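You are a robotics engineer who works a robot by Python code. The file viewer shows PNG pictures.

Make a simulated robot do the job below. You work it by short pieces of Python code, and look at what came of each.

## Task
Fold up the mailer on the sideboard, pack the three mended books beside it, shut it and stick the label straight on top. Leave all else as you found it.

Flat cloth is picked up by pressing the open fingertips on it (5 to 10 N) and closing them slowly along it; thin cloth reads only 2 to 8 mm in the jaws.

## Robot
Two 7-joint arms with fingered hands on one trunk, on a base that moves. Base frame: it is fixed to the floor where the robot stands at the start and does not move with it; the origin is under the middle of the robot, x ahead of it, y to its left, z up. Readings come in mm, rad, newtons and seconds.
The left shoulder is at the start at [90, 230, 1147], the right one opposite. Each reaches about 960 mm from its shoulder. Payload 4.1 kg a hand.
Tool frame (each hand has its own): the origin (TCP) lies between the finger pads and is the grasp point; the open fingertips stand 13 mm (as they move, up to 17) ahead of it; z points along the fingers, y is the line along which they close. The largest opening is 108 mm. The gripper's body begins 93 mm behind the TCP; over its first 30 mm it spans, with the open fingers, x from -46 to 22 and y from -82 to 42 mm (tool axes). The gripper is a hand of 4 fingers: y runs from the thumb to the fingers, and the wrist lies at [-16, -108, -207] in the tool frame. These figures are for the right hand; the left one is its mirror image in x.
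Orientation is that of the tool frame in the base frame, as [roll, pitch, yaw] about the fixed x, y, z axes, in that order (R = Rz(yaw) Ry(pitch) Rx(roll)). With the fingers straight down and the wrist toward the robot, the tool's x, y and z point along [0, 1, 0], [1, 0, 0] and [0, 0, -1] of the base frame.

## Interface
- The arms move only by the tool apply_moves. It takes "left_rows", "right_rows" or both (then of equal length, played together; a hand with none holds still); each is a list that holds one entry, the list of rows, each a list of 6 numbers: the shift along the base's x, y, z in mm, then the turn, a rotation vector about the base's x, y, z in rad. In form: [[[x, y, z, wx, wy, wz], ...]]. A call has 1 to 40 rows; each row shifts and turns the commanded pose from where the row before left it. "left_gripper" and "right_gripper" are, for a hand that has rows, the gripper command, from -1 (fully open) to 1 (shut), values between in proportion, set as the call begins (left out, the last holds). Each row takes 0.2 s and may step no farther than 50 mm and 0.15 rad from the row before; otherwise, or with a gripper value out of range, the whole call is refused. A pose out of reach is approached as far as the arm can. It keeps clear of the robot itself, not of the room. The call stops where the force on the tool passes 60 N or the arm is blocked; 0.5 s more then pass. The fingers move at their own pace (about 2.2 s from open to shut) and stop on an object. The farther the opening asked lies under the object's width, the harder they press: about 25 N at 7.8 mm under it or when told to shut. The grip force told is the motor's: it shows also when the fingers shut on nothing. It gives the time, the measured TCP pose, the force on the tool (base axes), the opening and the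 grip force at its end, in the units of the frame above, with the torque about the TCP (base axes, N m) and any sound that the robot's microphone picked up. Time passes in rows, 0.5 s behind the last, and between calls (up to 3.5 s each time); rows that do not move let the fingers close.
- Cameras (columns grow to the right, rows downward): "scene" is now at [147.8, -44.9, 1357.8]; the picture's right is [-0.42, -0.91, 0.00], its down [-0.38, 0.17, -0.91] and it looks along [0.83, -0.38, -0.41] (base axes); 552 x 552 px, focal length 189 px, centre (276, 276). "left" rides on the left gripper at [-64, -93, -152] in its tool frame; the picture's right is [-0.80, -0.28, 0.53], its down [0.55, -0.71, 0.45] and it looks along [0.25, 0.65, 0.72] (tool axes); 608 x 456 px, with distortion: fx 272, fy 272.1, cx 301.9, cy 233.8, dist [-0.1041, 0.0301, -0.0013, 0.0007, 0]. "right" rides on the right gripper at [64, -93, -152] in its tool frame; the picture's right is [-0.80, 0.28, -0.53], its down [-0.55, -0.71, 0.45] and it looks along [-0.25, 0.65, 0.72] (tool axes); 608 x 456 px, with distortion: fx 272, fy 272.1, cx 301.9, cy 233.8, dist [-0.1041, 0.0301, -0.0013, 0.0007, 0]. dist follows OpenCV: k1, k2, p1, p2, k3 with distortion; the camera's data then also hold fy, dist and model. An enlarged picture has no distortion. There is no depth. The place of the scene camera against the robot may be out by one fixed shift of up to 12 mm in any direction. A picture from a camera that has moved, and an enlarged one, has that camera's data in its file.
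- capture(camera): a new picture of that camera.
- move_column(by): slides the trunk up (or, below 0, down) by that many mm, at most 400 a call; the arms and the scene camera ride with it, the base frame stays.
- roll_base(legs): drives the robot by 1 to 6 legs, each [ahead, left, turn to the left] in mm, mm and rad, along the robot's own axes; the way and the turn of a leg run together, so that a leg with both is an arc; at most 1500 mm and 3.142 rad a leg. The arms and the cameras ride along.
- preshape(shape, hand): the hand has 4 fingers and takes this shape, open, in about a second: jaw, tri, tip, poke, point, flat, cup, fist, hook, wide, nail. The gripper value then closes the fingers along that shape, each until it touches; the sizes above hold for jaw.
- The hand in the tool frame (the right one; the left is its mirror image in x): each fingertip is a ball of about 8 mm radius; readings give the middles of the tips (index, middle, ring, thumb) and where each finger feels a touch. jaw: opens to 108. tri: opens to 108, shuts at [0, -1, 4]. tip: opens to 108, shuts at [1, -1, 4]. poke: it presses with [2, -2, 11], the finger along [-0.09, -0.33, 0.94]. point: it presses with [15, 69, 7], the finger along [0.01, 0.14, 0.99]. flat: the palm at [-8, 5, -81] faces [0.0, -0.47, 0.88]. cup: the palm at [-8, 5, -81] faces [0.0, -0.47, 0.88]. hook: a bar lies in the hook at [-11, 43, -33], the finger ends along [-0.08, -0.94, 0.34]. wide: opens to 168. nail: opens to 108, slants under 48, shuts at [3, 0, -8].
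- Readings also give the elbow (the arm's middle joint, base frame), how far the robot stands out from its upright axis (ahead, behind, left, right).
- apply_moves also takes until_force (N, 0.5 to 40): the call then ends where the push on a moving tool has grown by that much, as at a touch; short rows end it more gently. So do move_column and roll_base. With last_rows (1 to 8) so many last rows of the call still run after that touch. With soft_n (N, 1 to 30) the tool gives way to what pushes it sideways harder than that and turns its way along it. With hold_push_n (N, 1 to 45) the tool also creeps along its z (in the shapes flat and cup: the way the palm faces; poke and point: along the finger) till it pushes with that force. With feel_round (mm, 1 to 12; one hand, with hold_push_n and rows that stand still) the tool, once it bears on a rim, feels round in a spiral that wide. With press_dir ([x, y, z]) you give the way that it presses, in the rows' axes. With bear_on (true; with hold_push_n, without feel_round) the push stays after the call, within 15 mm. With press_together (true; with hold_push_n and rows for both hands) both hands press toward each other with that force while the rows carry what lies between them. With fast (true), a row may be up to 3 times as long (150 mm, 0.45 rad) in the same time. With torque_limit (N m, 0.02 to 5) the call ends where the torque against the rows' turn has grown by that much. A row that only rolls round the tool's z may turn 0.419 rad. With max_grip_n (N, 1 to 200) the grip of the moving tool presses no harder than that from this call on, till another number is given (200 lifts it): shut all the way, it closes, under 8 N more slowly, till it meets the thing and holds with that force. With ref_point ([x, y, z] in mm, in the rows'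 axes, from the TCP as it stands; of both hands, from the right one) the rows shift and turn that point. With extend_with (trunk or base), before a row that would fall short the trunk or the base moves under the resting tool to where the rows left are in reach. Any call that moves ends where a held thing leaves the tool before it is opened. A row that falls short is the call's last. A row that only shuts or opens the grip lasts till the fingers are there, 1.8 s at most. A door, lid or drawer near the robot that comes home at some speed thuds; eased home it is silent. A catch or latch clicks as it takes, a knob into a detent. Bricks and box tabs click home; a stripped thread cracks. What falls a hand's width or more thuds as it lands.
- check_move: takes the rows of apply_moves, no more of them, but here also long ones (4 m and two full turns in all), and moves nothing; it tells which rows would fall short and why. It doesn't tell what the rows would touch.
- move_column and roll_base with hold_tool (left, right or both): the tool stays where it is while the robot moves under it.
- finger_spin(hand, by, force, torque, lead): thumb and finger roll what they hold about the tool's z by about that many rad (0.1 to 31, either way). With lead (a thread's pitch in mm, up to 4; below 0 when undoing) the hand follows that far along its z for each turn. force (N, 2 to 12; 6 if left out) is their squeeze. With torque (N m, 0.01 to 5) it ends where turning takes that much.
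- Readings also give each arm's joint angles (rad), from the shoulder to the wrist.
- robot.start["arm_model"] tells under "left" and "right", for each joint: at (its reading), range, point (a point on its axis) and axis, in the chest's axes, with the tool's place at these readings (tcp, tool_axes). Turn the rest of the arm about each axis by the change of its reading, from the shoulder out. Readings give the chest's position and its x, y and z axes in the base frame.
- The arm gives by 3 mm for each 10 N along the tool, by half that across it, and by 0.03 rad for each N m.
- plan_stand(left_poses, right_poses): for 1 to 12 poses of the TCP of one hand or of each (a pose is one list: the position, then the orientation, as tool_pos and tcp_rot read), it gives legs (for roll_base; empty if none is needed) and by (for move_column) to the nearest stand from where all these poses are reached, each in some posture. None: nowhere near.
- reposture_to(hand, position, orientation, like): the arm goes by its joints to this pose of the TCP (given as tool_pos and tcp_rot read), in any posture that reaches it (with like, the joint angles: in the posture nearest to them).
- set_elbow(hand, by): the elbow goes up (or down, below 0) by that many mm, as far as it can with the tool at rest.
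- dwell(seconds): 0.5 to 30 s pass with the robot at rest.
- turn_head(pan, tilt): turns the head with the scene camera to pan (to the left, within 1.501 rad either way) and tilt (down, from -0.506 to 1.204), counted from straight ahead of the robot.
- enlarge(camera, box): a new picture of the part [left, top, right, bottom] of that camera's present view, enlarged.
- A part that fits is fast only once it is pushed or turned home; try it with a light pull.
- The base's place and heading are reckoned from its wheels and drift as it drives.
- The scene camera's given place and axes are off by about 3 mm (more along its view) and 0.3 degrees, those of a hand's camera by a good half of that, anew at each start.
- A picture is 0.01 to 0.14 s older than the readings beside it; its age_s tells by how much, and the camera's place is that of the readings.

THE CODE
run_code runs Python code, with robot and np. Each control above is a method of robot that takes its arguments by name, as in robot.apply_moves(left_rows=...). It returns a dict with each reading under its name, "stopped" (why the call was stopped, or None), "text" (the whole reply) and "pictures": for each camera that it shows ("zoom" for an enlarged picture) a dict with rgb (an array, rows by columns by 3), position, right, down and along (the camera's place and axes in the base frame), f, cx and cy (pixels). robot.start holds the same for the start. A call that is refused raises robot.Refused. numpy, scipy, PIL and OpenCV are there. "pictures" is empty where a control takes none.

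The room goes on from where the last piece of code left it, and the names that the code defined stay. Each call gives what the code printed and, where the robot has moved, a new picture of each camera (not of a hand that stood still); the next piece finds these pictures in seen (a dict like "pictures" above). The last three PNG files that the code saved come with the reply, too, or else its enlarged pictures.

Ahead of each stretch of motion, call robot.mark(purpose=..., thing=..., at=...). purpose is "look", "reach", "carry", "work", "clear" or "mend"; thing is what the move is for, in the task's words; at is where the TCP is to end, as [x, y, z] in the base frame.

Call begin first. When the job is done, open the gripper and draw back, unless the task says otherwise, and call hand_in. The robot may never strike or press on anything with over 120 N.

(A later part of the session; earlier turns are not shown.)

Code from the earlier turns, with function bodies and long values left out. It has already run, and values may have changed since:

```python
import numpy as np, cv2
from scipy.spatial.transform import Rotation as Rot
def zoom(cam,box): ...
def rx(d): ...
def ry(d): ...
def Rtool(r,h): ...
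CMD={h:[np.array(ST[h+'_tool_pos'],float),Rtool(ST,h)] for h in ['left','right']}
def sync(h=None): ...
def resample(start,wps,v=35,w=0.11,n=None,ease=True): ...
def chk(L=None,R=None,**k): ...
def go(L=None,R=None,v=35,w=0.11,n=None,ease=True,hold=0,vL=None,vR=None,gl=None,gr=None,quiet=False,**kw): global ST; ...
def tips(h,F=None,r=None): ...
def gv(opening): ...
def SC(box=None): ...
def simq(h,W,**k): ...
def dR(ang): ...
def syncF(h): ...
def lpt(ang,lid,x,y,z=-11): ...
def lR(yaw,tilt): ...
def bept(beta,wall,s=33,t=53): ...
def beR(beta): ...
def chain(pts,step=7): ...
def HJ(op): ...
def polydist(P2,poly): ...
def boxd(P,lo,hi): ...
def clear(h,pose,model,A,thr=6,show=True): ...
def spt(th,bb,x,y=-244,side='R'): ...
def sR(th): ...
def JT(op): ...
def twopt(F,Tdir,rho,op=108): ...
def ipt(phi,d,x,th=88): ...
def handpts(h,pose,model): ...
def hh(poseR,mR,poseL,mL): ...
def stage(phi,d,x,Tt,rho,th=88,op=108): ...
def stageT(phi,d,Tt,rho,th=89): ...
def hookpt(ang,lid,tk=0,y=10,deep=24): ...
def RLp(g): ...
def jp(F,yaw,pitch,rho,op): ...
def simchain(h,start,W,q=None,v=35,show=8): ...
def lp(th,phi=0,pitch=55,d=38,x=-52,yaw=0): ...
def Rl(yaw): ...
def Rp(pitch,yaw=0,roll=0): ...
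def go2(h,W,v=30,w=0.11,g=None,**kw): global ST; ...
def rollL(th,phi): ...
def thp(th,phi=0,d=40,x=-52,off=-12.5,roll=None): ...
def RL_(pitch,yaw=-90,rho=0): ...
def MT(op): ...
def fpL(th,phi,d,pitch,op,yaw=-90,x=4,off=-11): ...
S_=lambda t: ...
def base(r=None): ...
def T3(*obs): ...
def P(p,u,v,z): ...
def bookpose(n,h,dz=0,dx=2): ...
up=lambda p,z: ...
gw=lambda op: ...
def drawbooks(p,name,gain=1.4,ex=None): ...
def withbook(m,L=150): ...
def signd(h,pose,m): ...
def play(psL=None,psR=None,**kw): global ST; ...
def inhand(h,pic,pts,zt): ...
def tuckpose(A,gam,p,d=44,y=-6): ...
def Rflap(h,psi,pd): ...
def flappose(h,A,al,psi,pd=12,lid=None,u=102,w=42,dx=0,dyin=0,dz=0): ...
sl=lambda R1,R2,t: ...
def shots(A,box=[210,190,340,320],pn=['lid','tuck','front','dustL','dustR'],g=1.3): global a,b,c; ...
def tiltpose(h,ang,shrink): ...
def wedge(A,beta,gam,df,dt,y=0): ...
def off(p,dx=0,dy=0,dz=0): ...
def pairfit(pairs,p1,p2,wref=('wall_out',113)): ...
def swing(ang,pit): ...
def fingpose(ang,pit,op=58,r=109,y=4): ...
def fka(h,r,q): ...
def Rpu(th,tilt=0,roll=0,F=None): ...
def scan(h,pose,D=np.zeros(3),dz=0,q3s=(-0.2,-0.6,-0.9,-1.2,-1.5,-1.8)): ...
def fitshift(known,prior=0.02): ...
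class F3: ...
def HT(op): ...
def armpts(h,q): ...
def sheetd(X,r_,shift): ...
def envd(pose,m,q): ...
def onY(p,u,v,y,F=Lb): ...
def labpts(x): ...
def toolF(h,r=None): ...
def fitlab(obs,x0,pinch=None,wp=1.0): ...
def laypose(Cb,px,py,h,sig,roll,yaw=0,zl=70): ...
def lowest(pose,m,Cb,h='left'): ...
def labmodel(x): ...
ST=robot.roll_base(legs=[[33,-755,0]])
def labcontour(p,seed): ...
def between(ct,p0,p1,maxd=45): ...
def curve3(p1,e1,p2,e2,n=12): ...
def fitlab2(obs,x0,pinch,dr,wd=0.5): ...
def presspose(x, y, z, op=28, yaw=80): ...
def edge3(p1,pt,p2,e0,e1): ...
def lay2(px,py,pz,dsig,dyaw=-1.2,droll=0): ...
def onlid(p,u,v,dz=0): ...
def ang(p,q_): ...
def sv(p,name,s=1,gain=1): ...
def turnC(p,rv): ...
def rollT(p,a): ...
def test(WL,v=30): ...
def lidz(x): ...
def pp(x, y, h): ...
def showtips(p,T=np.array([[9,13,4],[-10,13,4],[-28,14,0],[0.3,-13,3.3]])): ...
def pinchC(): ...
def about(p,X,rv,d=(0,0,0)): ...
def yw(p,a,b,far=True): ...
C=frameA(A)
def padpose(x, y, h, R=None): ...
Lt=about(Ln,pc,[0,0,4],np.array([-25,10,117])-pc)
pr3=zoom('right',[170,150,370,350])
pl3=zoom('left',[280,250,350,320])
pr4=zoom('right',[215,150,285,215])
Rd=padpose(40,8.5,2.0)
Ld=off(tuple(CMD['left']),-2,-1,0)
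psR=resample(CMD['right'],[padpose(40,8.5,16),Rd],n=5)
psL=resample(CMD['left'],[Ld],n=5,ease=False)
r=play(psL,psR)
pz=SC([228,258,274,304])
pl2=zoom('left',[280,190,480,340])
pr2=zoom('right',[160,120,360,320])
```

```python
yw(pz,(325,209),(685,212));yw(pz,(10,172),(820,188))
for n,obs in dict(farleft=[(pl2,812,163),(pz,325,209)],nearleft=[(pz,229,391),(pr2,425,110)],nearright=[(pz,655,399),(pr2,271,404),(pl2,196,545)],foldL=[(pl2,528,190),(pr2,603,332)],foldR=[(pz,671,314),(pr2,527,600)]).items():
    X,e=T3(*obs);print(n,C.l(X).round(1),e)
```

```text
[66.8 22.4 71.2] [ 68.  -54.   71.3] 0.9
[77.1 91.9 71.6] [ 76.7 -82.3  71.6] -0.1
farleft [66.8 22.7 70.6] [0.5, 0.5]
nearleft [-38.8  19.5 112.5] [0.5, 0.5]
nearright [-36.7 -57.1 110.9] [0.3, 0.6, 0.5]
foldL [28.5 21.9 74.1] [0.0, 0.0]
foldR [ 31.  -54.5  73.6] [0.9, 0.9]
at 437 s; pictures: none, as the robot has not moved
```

```python
Ld=off(tuple(CMD['left']),-4.5,1.8,0);Rd=off(tuple(CMD['right']),1.5,0,-1.5)
r=go(L=[Ld],R=[Rd],n=2,ease=False)
r=go(R=[tuple(CMD['right'])],n=6,ease=False,hold_push_n=18,bear_on=True,press_dir=[0,0,-1])
print(r['text']);print(tips('left',C),tips('right',C))
pz=SC([228,258,274,304]);sv(pz,'s.png',1.5,1.3)
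pl2=zoom('left',[280,190,480,340]);sv(pl2,'l.png',1.5,1.3)
pr2=zoom('right',[160,120,360,320]);sv(pr2,'r.png',1.5,1.3)
```

```text
t 437.4 stopped: None
left pos [-88.7  -1.4 115.8] F [ 0.1 -0.6 -1.4] open 4.7 grip 3.1 tip q [0.709, 0.833, -0.398, 1.88, 1.855, -1.403, 2.991] elb [-374.  372.  134.]
right pos [-19.2 -70.   92.3] F [-1.1  0.3 -0.4] open 105.1 grip 0.0 jaw q [1.264, 0.456, -0.876, 1.442, 1.459, -1.332, -0.319] elb [-251. -405.  236.]
  > left_touch: [[0.0, 4.8, 3.9], -, -, [-1.2, 4.5, 2.8]]
  > left joints allow a turn about the tool's z of: [6.283, -0.873]
  > right joints allow a turn about the tool's z of: [3.142, -0.873]
   err left [-2.72  0.33  0.4 ] 0.4
   err right [-0.2   0.41  4.04] 0.4
t 438.9 stopped: None
right pos [-17.9 -70.1  87. ] F [ 0.  -2.5 18.4] open 104.6 grip 0.2 jaw q [1.237, 0.459, -0.869, 1.454, 1.445, -1.297, -0.332] elb [-254. -413.  226.]
  > left_touch: [[-2.6, 6.3, 1.6], -, -, [0.3, 2.7, 5.1]]
  > right_touch: [-, [-14.2, 63.1, 12.1], -, -]
  > right joints allow a turn about the tool's z of: [3.142, -0.873]
   err right [ 1.13  0.29 -1.26] 2.2
t: 438.9
left_tool_pos: [629.6, -258.3, 1129.7]
left_tcp_rot: [-1.674, -0.5, -2.548]
left_contact_force: [0.8, 1.5, -0.3]
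left_mean force: [1.29, 0.36, 0.08]
left_wrist_torque: [0.01, 0.03, -0.01]
left_opening: 3.6
left_grasp_force: 2.9
left_shape: tip
left_fingertips: [[-2.1, 10.7, 4.0], [8.7, -3.0, -57.1], [27.4, -6.7, -64.5], [-1.1, -3.3, 1.8]]
left_touch: [[-2.6, 6.3, 1.6], -, -, [0.3, 2.7, 5.1]]
left_joint angles: [0.71, 0.831, -0.4, 1.873, 1.855, -1.405, 2.988]
left_elbow: [238.3, 6.8, 1149.4]
right_tool_pos: [718.0, -300.4, 1101.0]
right_tcp_rot: [-3.091, 0.001, -2.97]
right_contact_force: [0.8, -2.4, 18.4]
right_mean force: [-0.29, -1.56, 12.18]
right_still pressing with: 18
right_wrist_torque: [1.06, -0.05, 0.0]
right_opening: 104.6
right_grasp_force: 0.2
right_shape: jaw
right_fingertips: [[9.1, 58.8, 5.6], [-9.8, 60.3, 4.0], [-27.7, 63.4, 1.6], [-6.0, -60.9, 1.4]]
right_touch: [-, [-14.2, 63.1, 12.1], -, -]
right_joint angles: [1.237, 0.459, -0.869, 1.454, 1.445, -1.297, -0.332]
right_elbow: [601.8, -700.1, 1239.6]
right joints allow a turn about the tool's z of: [3.142, -0.873]
trunk travel left (down, up): [-823.0, 117.0]
robot x, y, heading: [75.9, -548.3, 0.311]
stands out: [744.0, 289.0, 568.0, 380.0]
chest position: [77.9, -548.2, 1316.2]
chest axes: [[0.953, 0.3029, -0.0028], [-0.3029, 0.953, -0.0003], [0.0026, 0.0012, 1.0]]
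head pan, tilt: [0.0, 0.7]
[[-39.95   9.41 104.99]
 [-58.19  65.9  127.65]
 [-73.93  68.14 140.52]
 [-34.56  11.94 117.89]] [[  33.06    7.4    78.42]
 [  52.01    6.92   79.97]
 [  70.15    8.18   82.22]
 [  35.13 -112.87   88.69]]
at 439 s; pictures: scene, right, left, s.png, l.png, r.png
```

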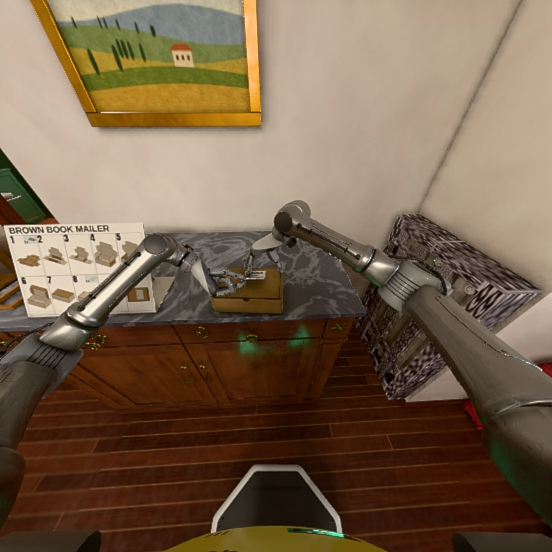

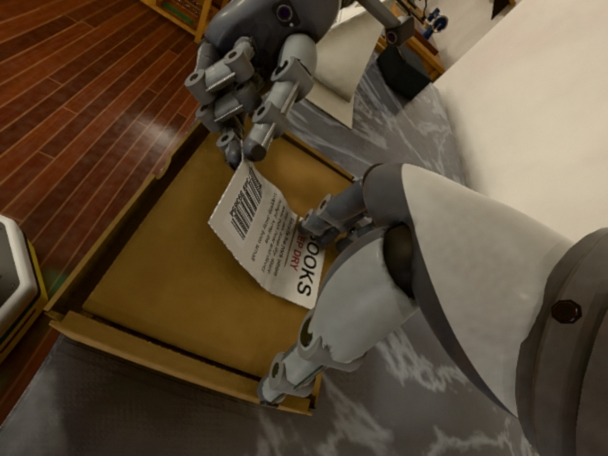

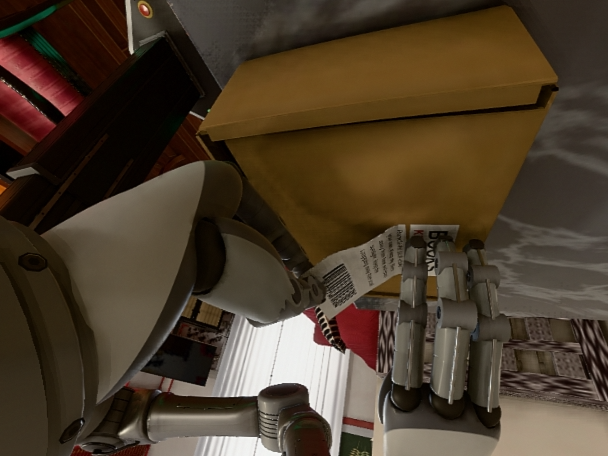

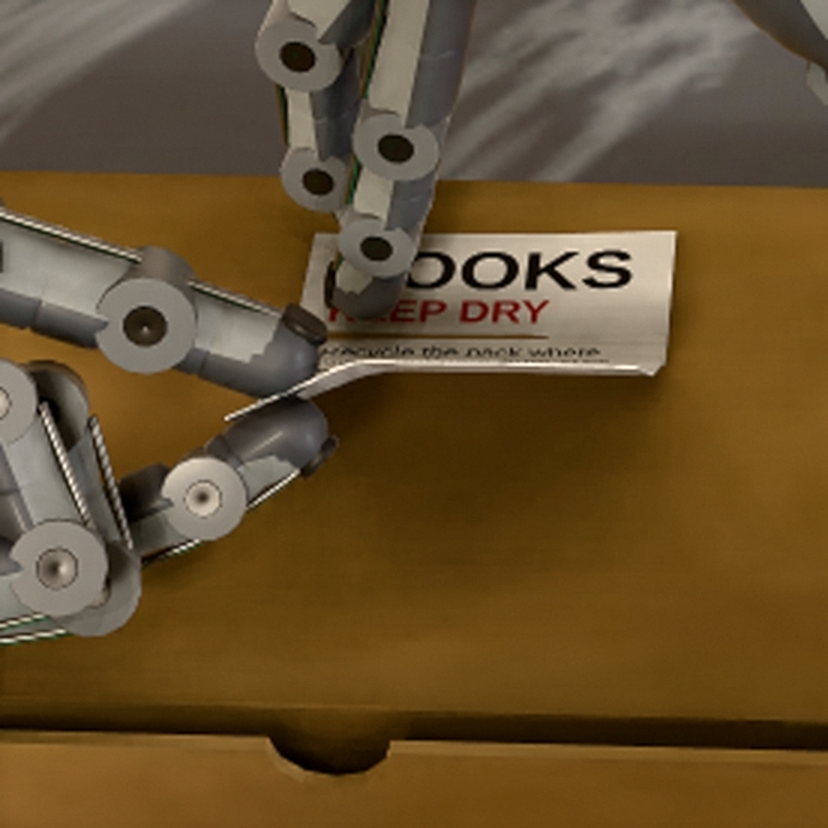

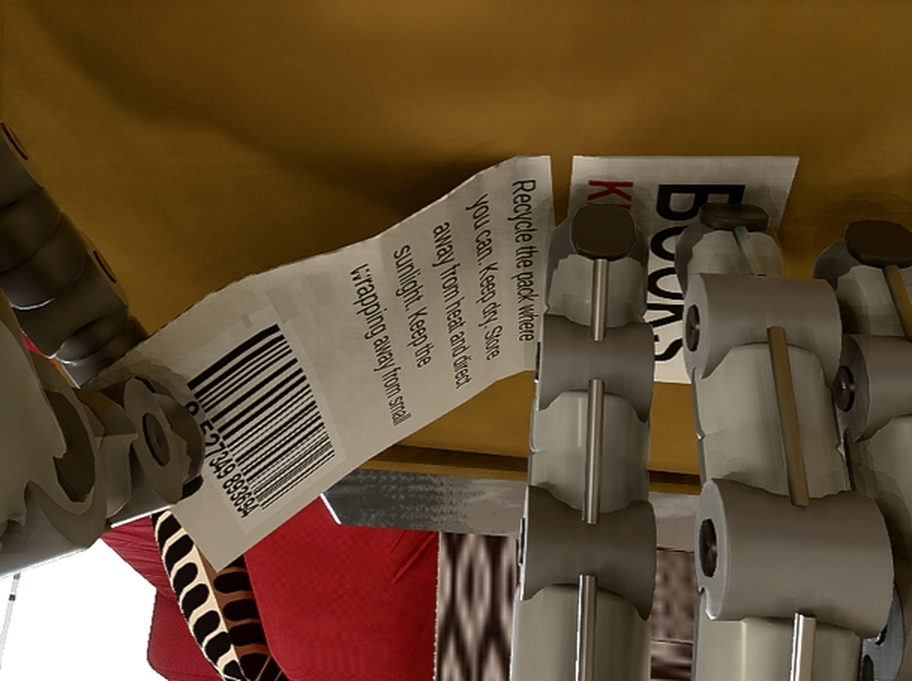

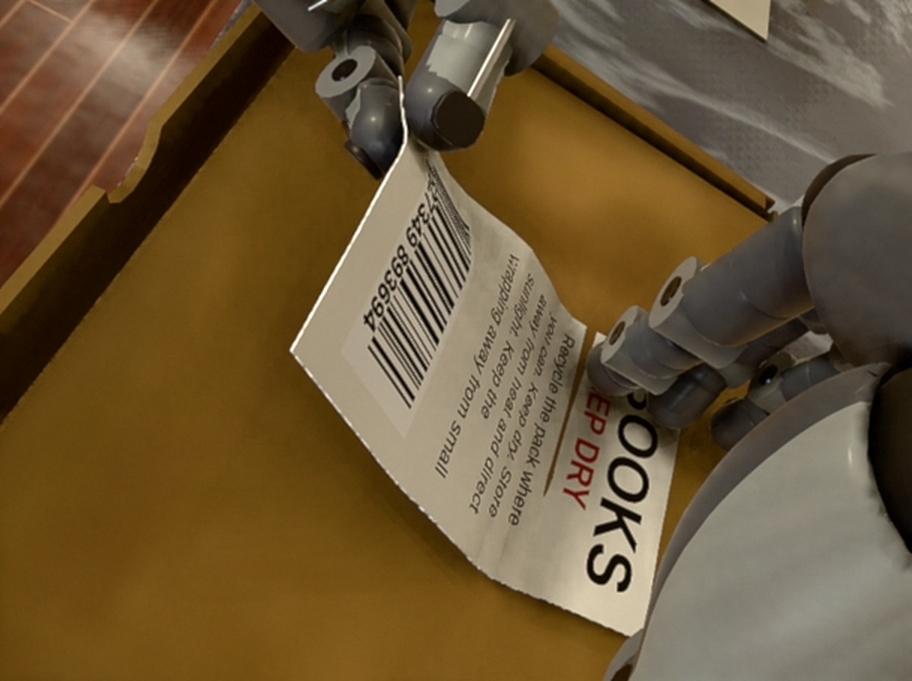

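```python
yw(pz,(315,234),(678,231));yw(pl2,(573,156),(799,158),False);yw(pl2,(799,158),(780,250));yw(pr2,(500,582),(626,636),False)
t=np.array(ST['right_touch'][1]);print('touch',C.l(Rtool(ST,'right')@t+ST['right_tool_pos']))
pl3=zoom('left',[390,222,490,297]);sv(pl3,'l.png',1.5,1.8)
pr3=zoom('right',[275,195,355,255]);sv(pr3,'r.png',1.5,1.8)
print(np.degrees(Rot.from_matrix(C.R.T@Rtool(ST,'right')@Rp(0,84).T@C.R).as_rotvec()))
```

```text
[58.6 23.  71. ] [ 61.6 -53.5  71.1] 2.3
[30.8 23.2 70. ] [60.8 23.4 71. ] 0.4
[60.8 23.4 71. ] [62.4 -2.5 71.1] 3.5
[ 24.5 -54.6  69.8] [ 57.4 -54.2  70.9] 0.8
touch [56.65  8.81 71.74]
[-2.89  0.25 -0.22]
at 439 s; pictures: l.png, r.png
```

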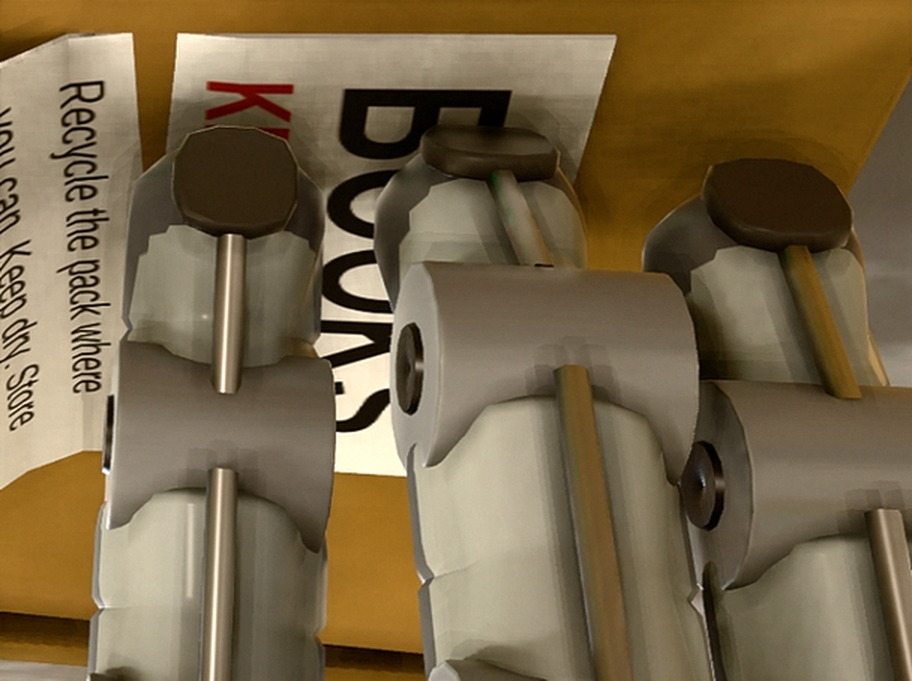

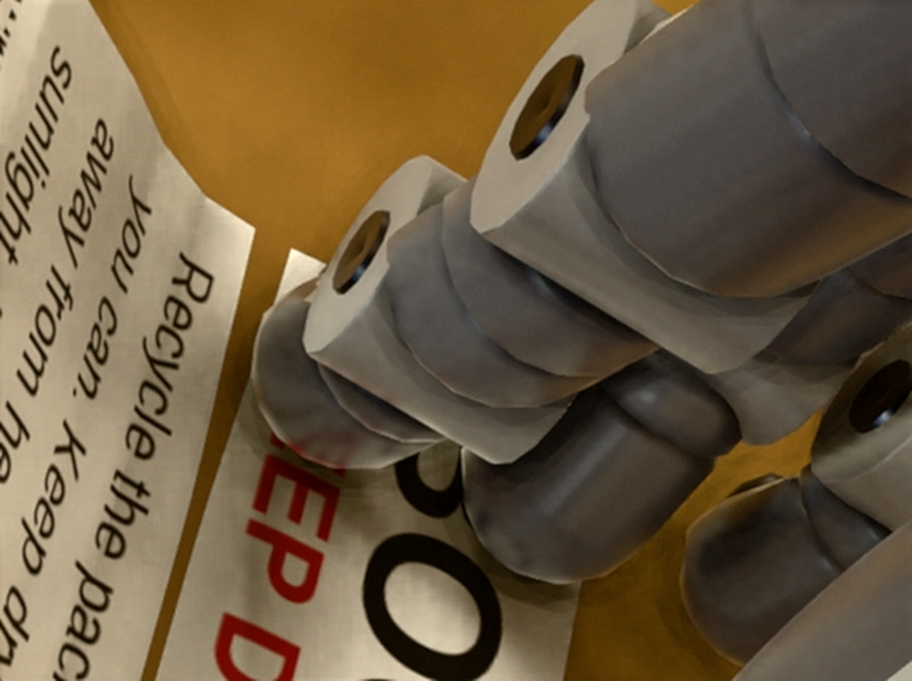

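```python
Rt=about(tuple(CMD['right']),[40,8,71],[0,-7,0])
r=go(R=[Rt],n=3,hold=3,ease=False,hold_push_n=18,bear_on=True,press_dir=[0,0,-1])
print(r.get('right_touch'),r['right_contact_force'],r['right_wrist_torque'],tips('right',C))
for t in r['right_touch']:
    if t: print('touch',C.l(Rtool(ST,'right')@np.array(t)+ST['right_tool_pos']))
pz=SC([228,258,274,304]);sv(pz,'s.png',1.5,1.3)
pl2=zoom('left',[280,190,480,340]);sv(pl2,'l.png',1.5,1.3)
```

```text
t 440.6 stopped: None
right pos [-20.2 -70.3  85.4] F [-1.8 -2.8 15.7] open 105.0 grip 0.2 jaw q [1.203, 0.492, -0.894, 1.578, 1.323, -1.239, -0.284] elb [-260. -424.  213.]
  > left_touch: [[-2.7, 5.0, 1.7], -, -, [0.4, 2.6, 3.6]]
  > right_touch: [[9.0, 59.7, 11.1], [-4.5, 64.2, 12.4], -, -]
  > right joints allow a turn about the tool's z of: [1.92, -1.222]
   err right [-0.45 -0.24 -0.96] 0.4
[[9.0, 59.7, 11.1], [-4.5, 64.2, 12.4], None, None] [-0.8, -3.2, 15.7] [0.99, 0.1, 0.06] [[  31.63    8.83   77.73]
 [  50.49    8.06   80.31]
 [  68.16    7.9    84.93]
 [  32.53 -113.13   86.74]]
touch [32.58  7.81 71.34]
touch [46.56 10.73 71.48]
at 441 s; pictures: scene, right, s.png, l.png
```

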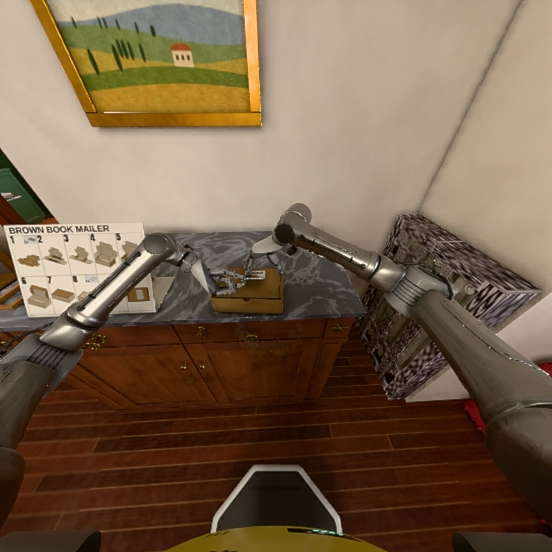

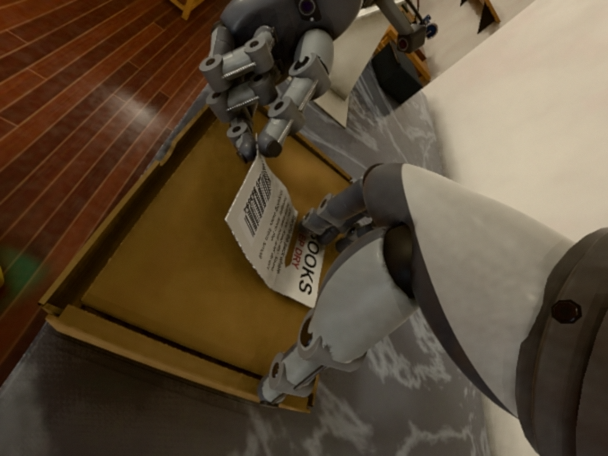

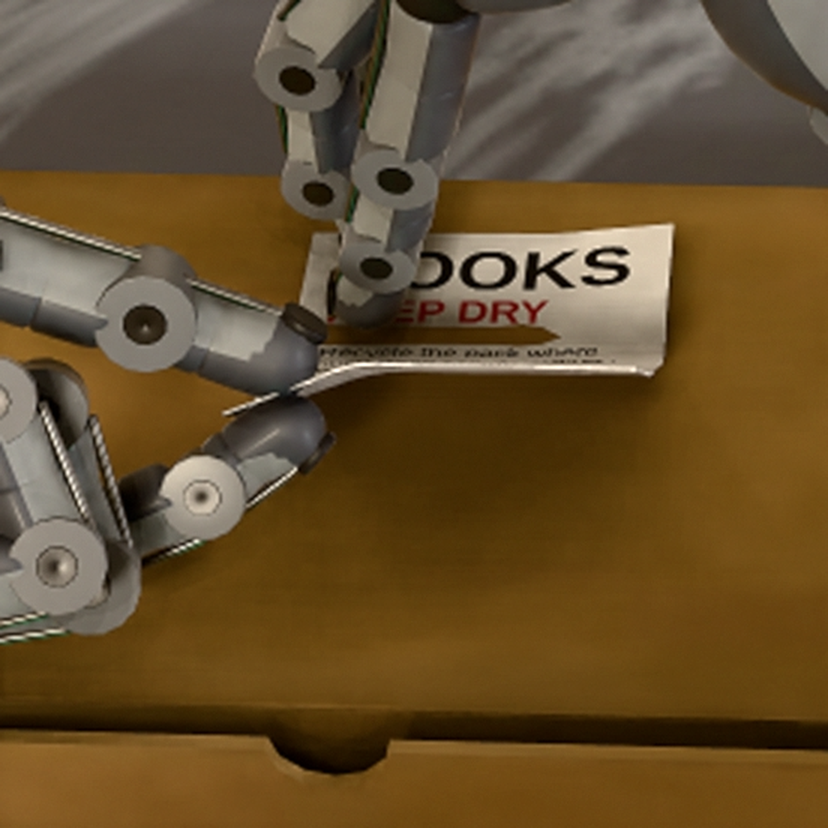

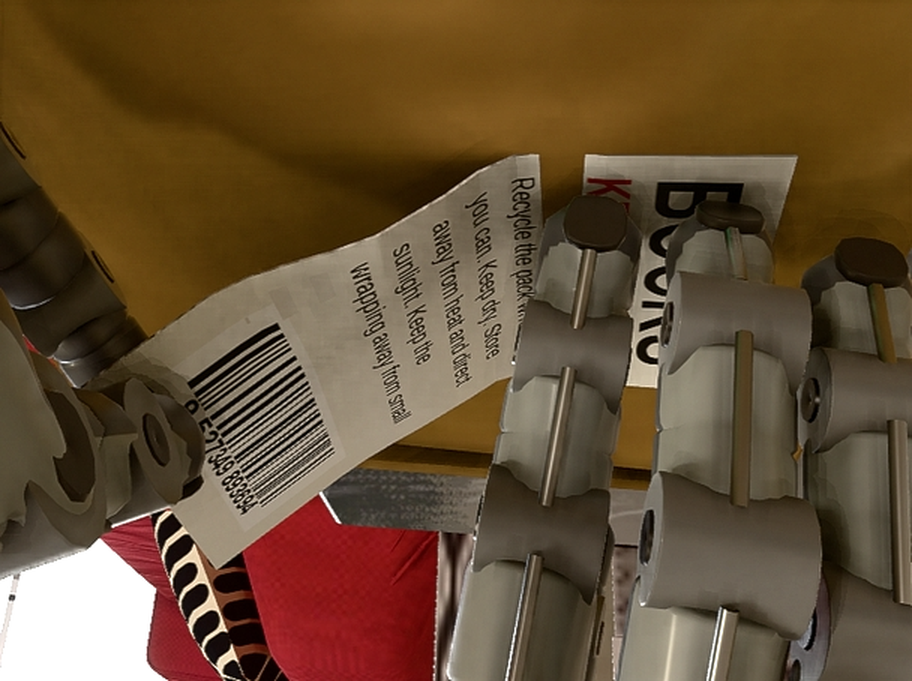

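```python
PL=tuple(CMD['left'])
robot.mark(purpose='clear',thing='label',at=[float(v) for v in off(PL,-15,1,11)[0]])
r=play(psL=[PL],left_gripper=gv(10))
print(r.get('left_touch'),r['left_contact_force'],r['right_contact_force'],r.get('right_still pressing with'),tips('left',C)[0])
r=go(L=[off(PL,-14,1,10)],n=8,ease=False,until_force=9)
print(r.get('left_touch'),r['left_contact_force'],r['right_contact_force'],r.get('right_still pressing with'),tips('left',C)[0],tips('right',C)[:2])
pz=SC([228,258,274,304]);sv(pz,'s.png',1.5,1.3)
pl2=zoom('left',[280,190,480,340]);sv(pl2,'l.png',1.5,1.3)
pr2=zoom('right',[160,100,360,320]);sv(pr2,'r.png',1.5,1.3)
```

```text
t 442.1 stopped: None
left pos [-88.6  -2.8 116. ] F [ 0.8 -0.3 -0.3] open 9.2 grip 0.1 tip q [0.71, 0.831, -0.4, 1.871, 1.855, -1.405, 2.988] elb [-377.  373.  138.]
  > left_touch: [[-2.5, 8.2, 2.2], -, -, -]
  > right_touch: [-, [-5.2, 64.0, 12.2], -, -]
  > left joints allow a turn about the tool's z of: [6.283, -0.873]
[[-2.5, 8.2, 2.2], None, None, None] [0.8, 0.0, -0.3] [-1.4, -3.5, 17.9] 18 [-42.56   8.43 102.75]
t 444.0 stopped: None
left pos [-101.4   -0.5  126.2] F [ 0.3 -0.2 -0.1] open 9.2 grip 0.0 tip q [0.698, 0.855, -0.384, 1.925, 1.869, -1.398, 3.023] elb [-382.  385.  140.]
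  > right_touch: [-, [-5.2, 65.2, 11.6], -, -]
  > left joints allow a turn about the tool's z of: [6.283, -0.873]
   err left [-1.51 -0.27  0.8 ] 0.4
None [0.3, -0.1, -0.1] [-1.1, -2.4, 16.2] 18 [-54.66  10.52 113.64] [[31.68 10.82 77.93]
 [50.11  8.49 80.03]]
at 444 s; pictures: scene, left, s.png, l.png, r.png
```

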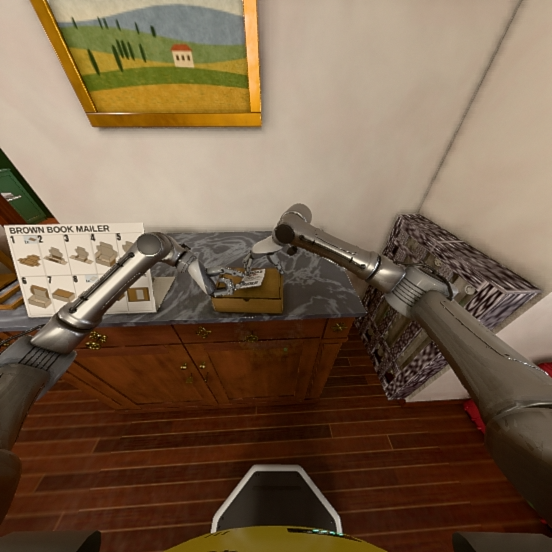

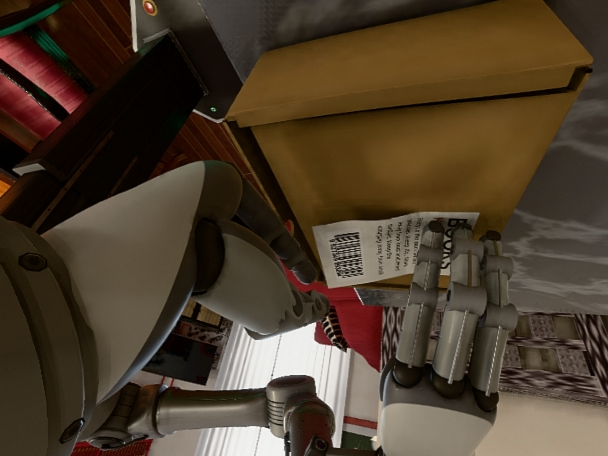

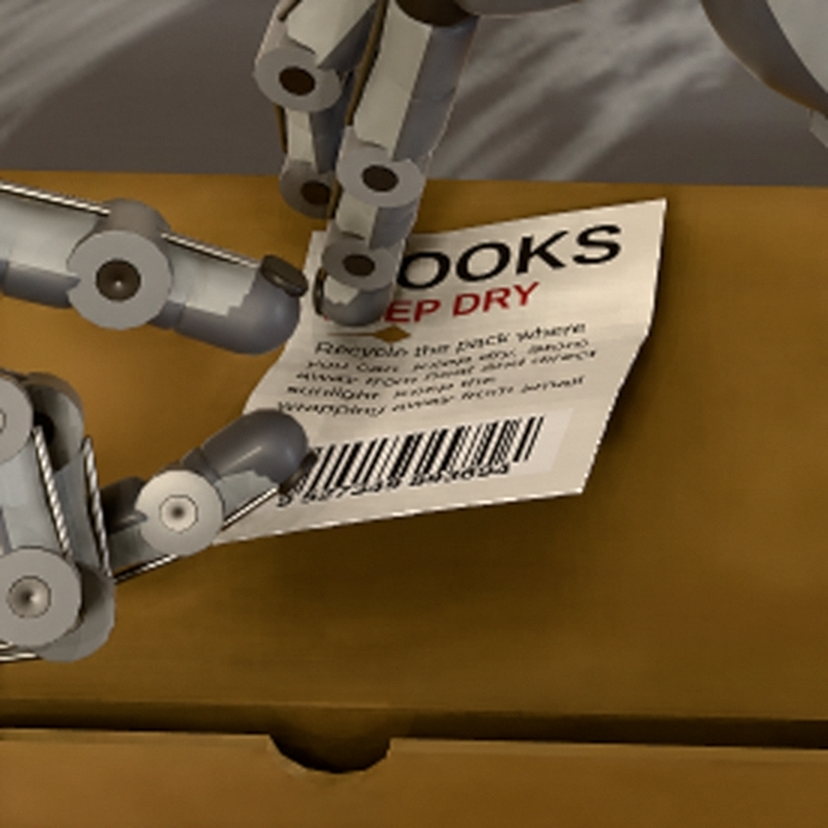

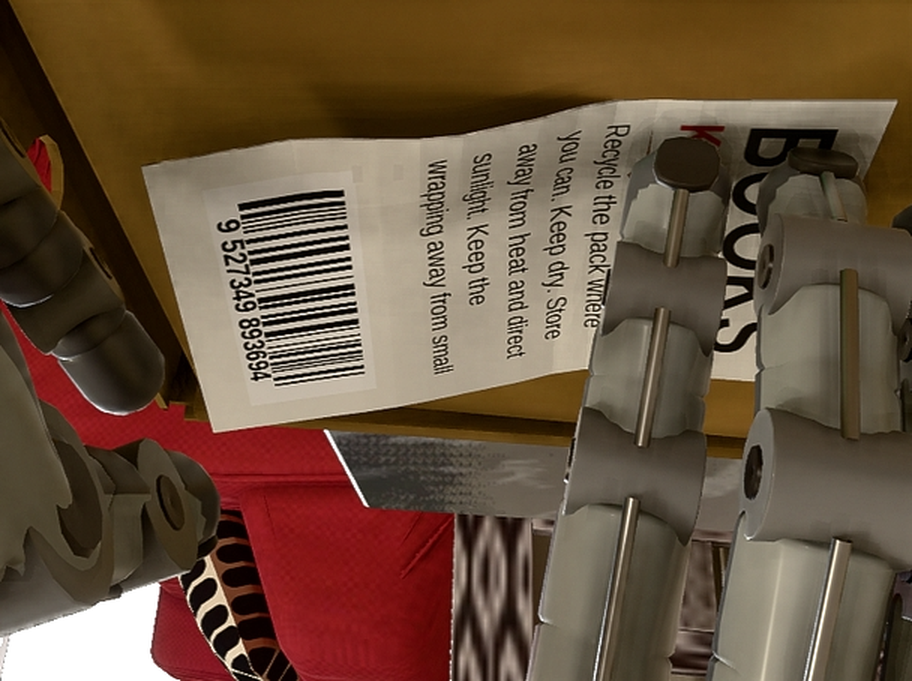

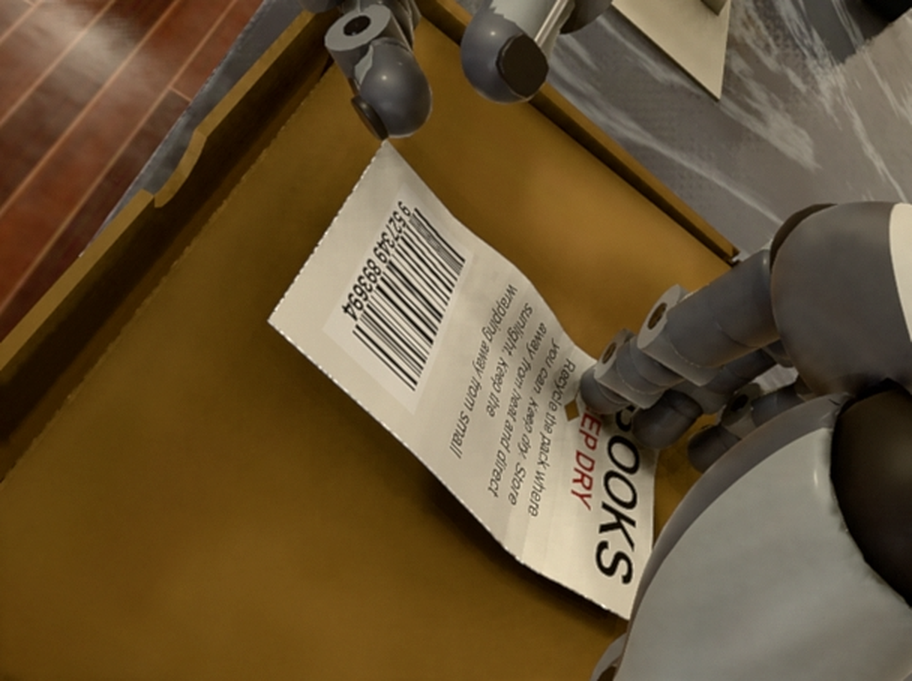

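```python
PL=tuple(CMD['left'])
V1=rollT(off(PL,-12,16,16),8)
V2=turnC(rollT(off(PL,-36,52,42),24),[0,0,-4])
V3=turnC(rollT(off(PL,-62,118,84),52),[0,0,0])
test([V1,V2,V3]);t=chk(L=[V1,V2,V3],v=30)
if 'every row' in t:
    robot.mark(purpose='clear',thing='label',at=[float(v) for v in V3[0]])
    r=go2('left',[V1,V2,V3],v=30,g=gv(40))
    print(r.get('right_touch'),r['right_contact_force'])
    pz=SC([228,258,274,304]);sv(pz,'s.png',1.5,1.3)
    pr2=zoom('right',[160,100,360,320]);sv(pr2,'r.png',1.5,1.3)
```

```text
[-53.  21. 131.] [ 0.7   0.89 -0.4   1.94  1.86 -1.37  2.98] 0.0 sign 91 87 box 21 hh 52.0 wr [-73. 220. 253.] elb [-350.  394.  147.]
[-62.  33. 143.] [ 0.68  0.93 -0.37  2.01  1.83 -1.35  2.94] 0.0 sign 104 89 box 32 hh 65.0 wr [-92. 229. 267.] elb [-362.  407.  152.]
[-70.  45. 152.] [ 0.65  0.96 -0.34  2.05  1.82 -1.35  2.87] 0.0 sign 114 90 box 41 hh 79.0 wr [-105.  240.  277.] elb [-373.  418.  156.]
[-79.  58. 161.] [ 0.62  1.   -0.3   2.09  1.81 -1.35  2.8 ] 0.0 sign 126 94 box 50 hh 94.0 wr [-119.  251.  287.] elb [-386.  428.  160.]
[-86.  71. 170.] [ 0.59  1.03 -0.26  2.13  1.79 -1.33  2.73] 0.0 sign 140 103 box 59 hh 110.0 wr [-135.  262.  296.] elb [-399.  438.  164.]
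[-92.  84. 179.] [ 0.54  1.06 -0.21  2.18  1.74 -1.3   2.68] 0.0 sign 158 115 box 70 hh 124.0 wr [-154.  272.  304.] elb [-416.  448.  167.]
[-97.  98. 187.] [ 0.49  1.09 -0.16  2.23  1.7  -1.27  2.63] 0.0 sign 176 131 box 80 hh 137.0 wr [-173.  283.  310.] elb [-434.  457.  168.]
[-103.  112.  196.] [ 0.43  1.12 -0.1   2.27  1.66 -1.23  2.58] 0.0 sign 194 134 box 91 hh 150.0 wr [-191.  294.  315.] elb [-452.  464.  169.]
[-108.  126.  205.] [ 0.36  1.14 -0.03  2.31  1.62 -1.2   2.52] 0.0 sign 211 131 box 104 hh 164.0 wr [-209.  304.  318.] elb [-470.  470.  168.]
[-111.  133.  209.] [ 0.33  1.14  0.    2.33  1.6  -1.18  2.49] 0.0 sign 220 130 box 111 hh 172.0 wr [-218.  310.  320.] elb [-480.  473.  167.]
10 rows; every row is in reach
left fingertips at the last pose, as now bent (base frame): [[530.0, -164.0, 1212.0], [488.0, -125.0, 1228.0], [469.0, -127.0, 1225.0], [521.0, -170.0, 1235.0]]
t 446.6 stopped: None
left pos [-158.8  119.5  210.2] F [ 0.2 -0.3  0.2] open 37.7 grip 0.1 tip q [0.316, 1.145, 0.017, 2.344, 1.602, -1.187, 2.505] elb [-517.  475.  164.]
  > right_touch: [-, [-4.8, 64.0, 12.2], -, -]
  > left joints allow a turn about the tool's z of: [6.283, -1.571]
   err [-1.6 -0.6  0.8]
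[None, [-4.8, 64.0, 12.2], None, None] [-0.3, -1.7, 16.8]
at 447 s; pictures: scene, left, s.png, r.png
```

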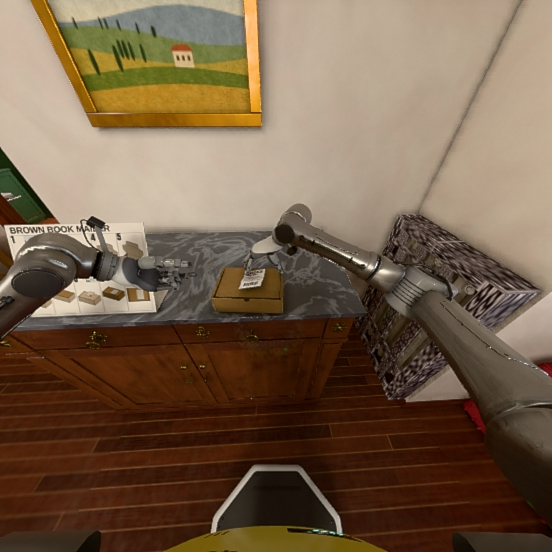

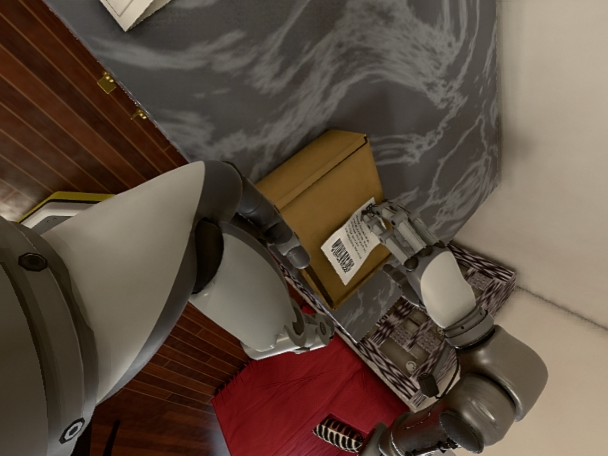

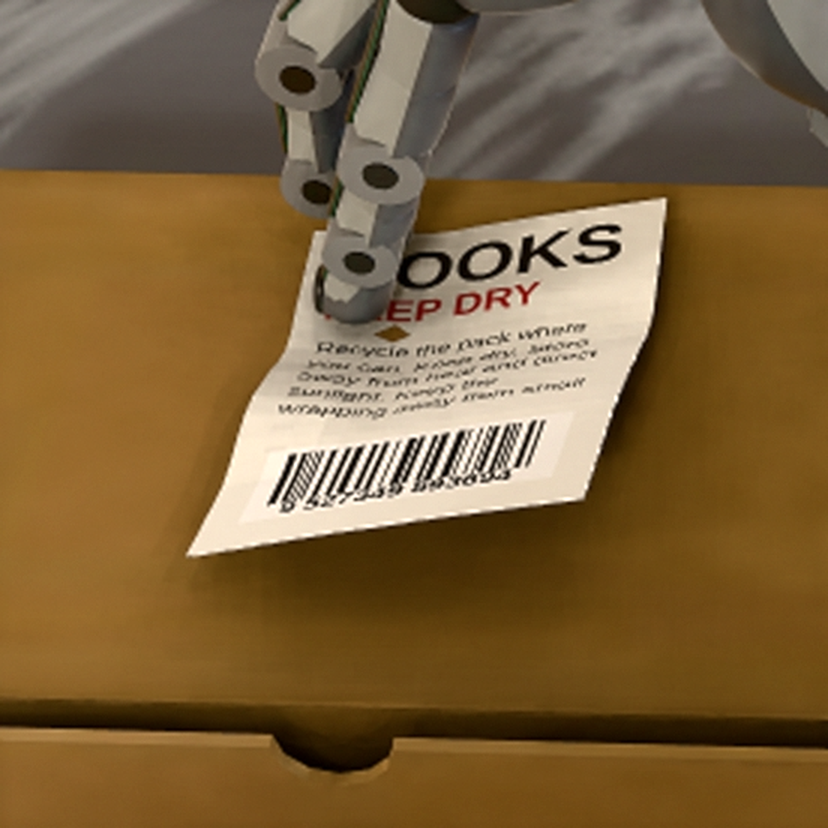

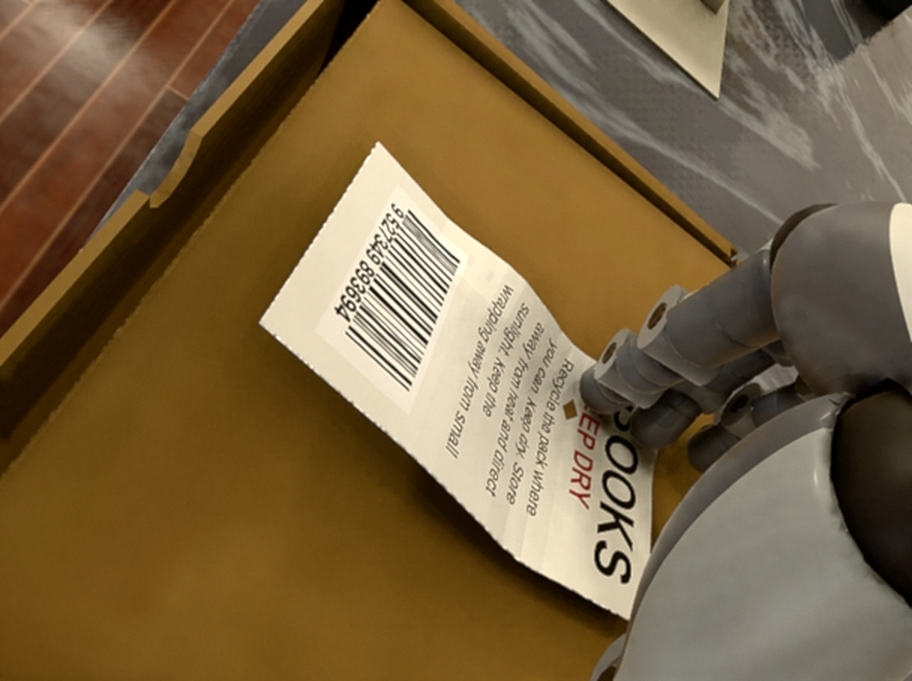

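```python
pl2=zoom('left',[305,190,425,290]);sv(pl2,'l.png',1.5,1.0)
for n,obs in dict(farright=[(pz,667,198),(pr2,628,618)],nearleft=[(pz,187,557),(pr2,379,142)],nearright=[(pz,584,499),(pr2,259,322)],foldR=[(pz,651,322),(pr2,514,558)]).items():
    X,e=T3(*obs);print(n,C.l(X).round(1),e)
print(onlid(pz,313,231),onlid(pz,292,330),onlid(pr2,582,352))
yw(pz,(10,171),(820,186))
```

```text
farright [ 50.6 -52.7  87. ] [1.4, 1.4]
nearleft [-51.8  29.6  82.4] [0.1, 0.1]
nearright [-53.4 -45.2 100.4] [0.3, 0.3]
foldR [ 19.4 -51.1  80.7] [0.5, 0.5]
[59.25 24.41 70.99] [28.09 24.09 69.92] [26.2  23.25 69.86]
[77.3 92.8 71.6] [ 77.1 -82.3  71.6] -0.1
at 447 s; pictures: l.png
```

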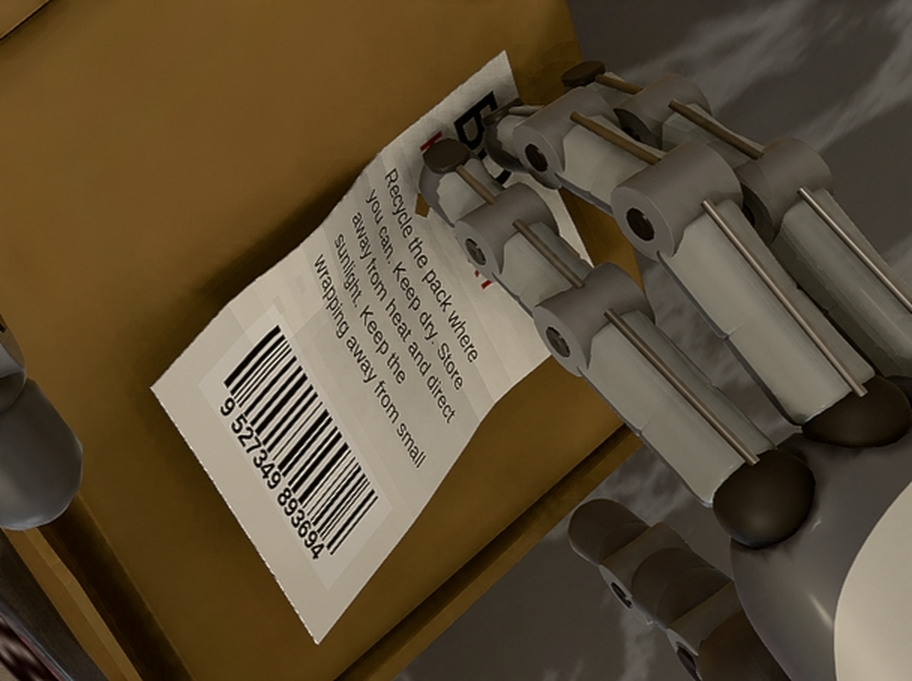

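```python
Rpad=C.R@rx(-4)@ry(-5)@C.R.T@Rp(0,84)
Rc=tuple(CMD['right']);sync('right');Rc=tuple(CMD['right'])
W=[up(Rc,12),padpose(40,-13,11)]
robot.mark(purpose='work',thing='label',at=[float(v) for v in padpose(40,-13,0)[0]])
r=go2('right',W,v=10)
print(r.get('right_touch'),r['right_contact_force'],tips('right',C))
pz=SC([228,258,274,304]);sv(pz,'s.png',1.5,1.3)
pl2=zoom('left',[305,190,425,290]);sv(pl2,'l.png',1.5,1.0)
pr2=zoom('right',[160,100,360,320]);sv(pr2,'r.png',1.5,1.3)
```

```text
t 448.0 stopped: None
right pos [-21.9 -93.2  90. ] F [-0.3  1.3  1.5] open 104.3 grip 0.1 jaw q [1.222, 0.522, -0.89, 1.573, 1.374, -1.306, -0.302] elb [-258. -437.  228.]
  > right_touch: [-, [-5.0, 63.2, 13.5], -, -]
  > right joints allow a turn about the tool's z of: [3.491, -1.222]
   err [-0.2 -1.2 -7. ]
[None, [-5.0, 63.2, 13.5], None, None] [-0.7, 1.1, 1.5] [[  30.47  -13.09   79.31]
 [  48.5   -15.94   79.91]
 [  66.81  -14.97   84.88]
 [  32.33 -135.94   94.87]]
at 448 s; pictures: scene, right, s.png, l.png, r.png
```

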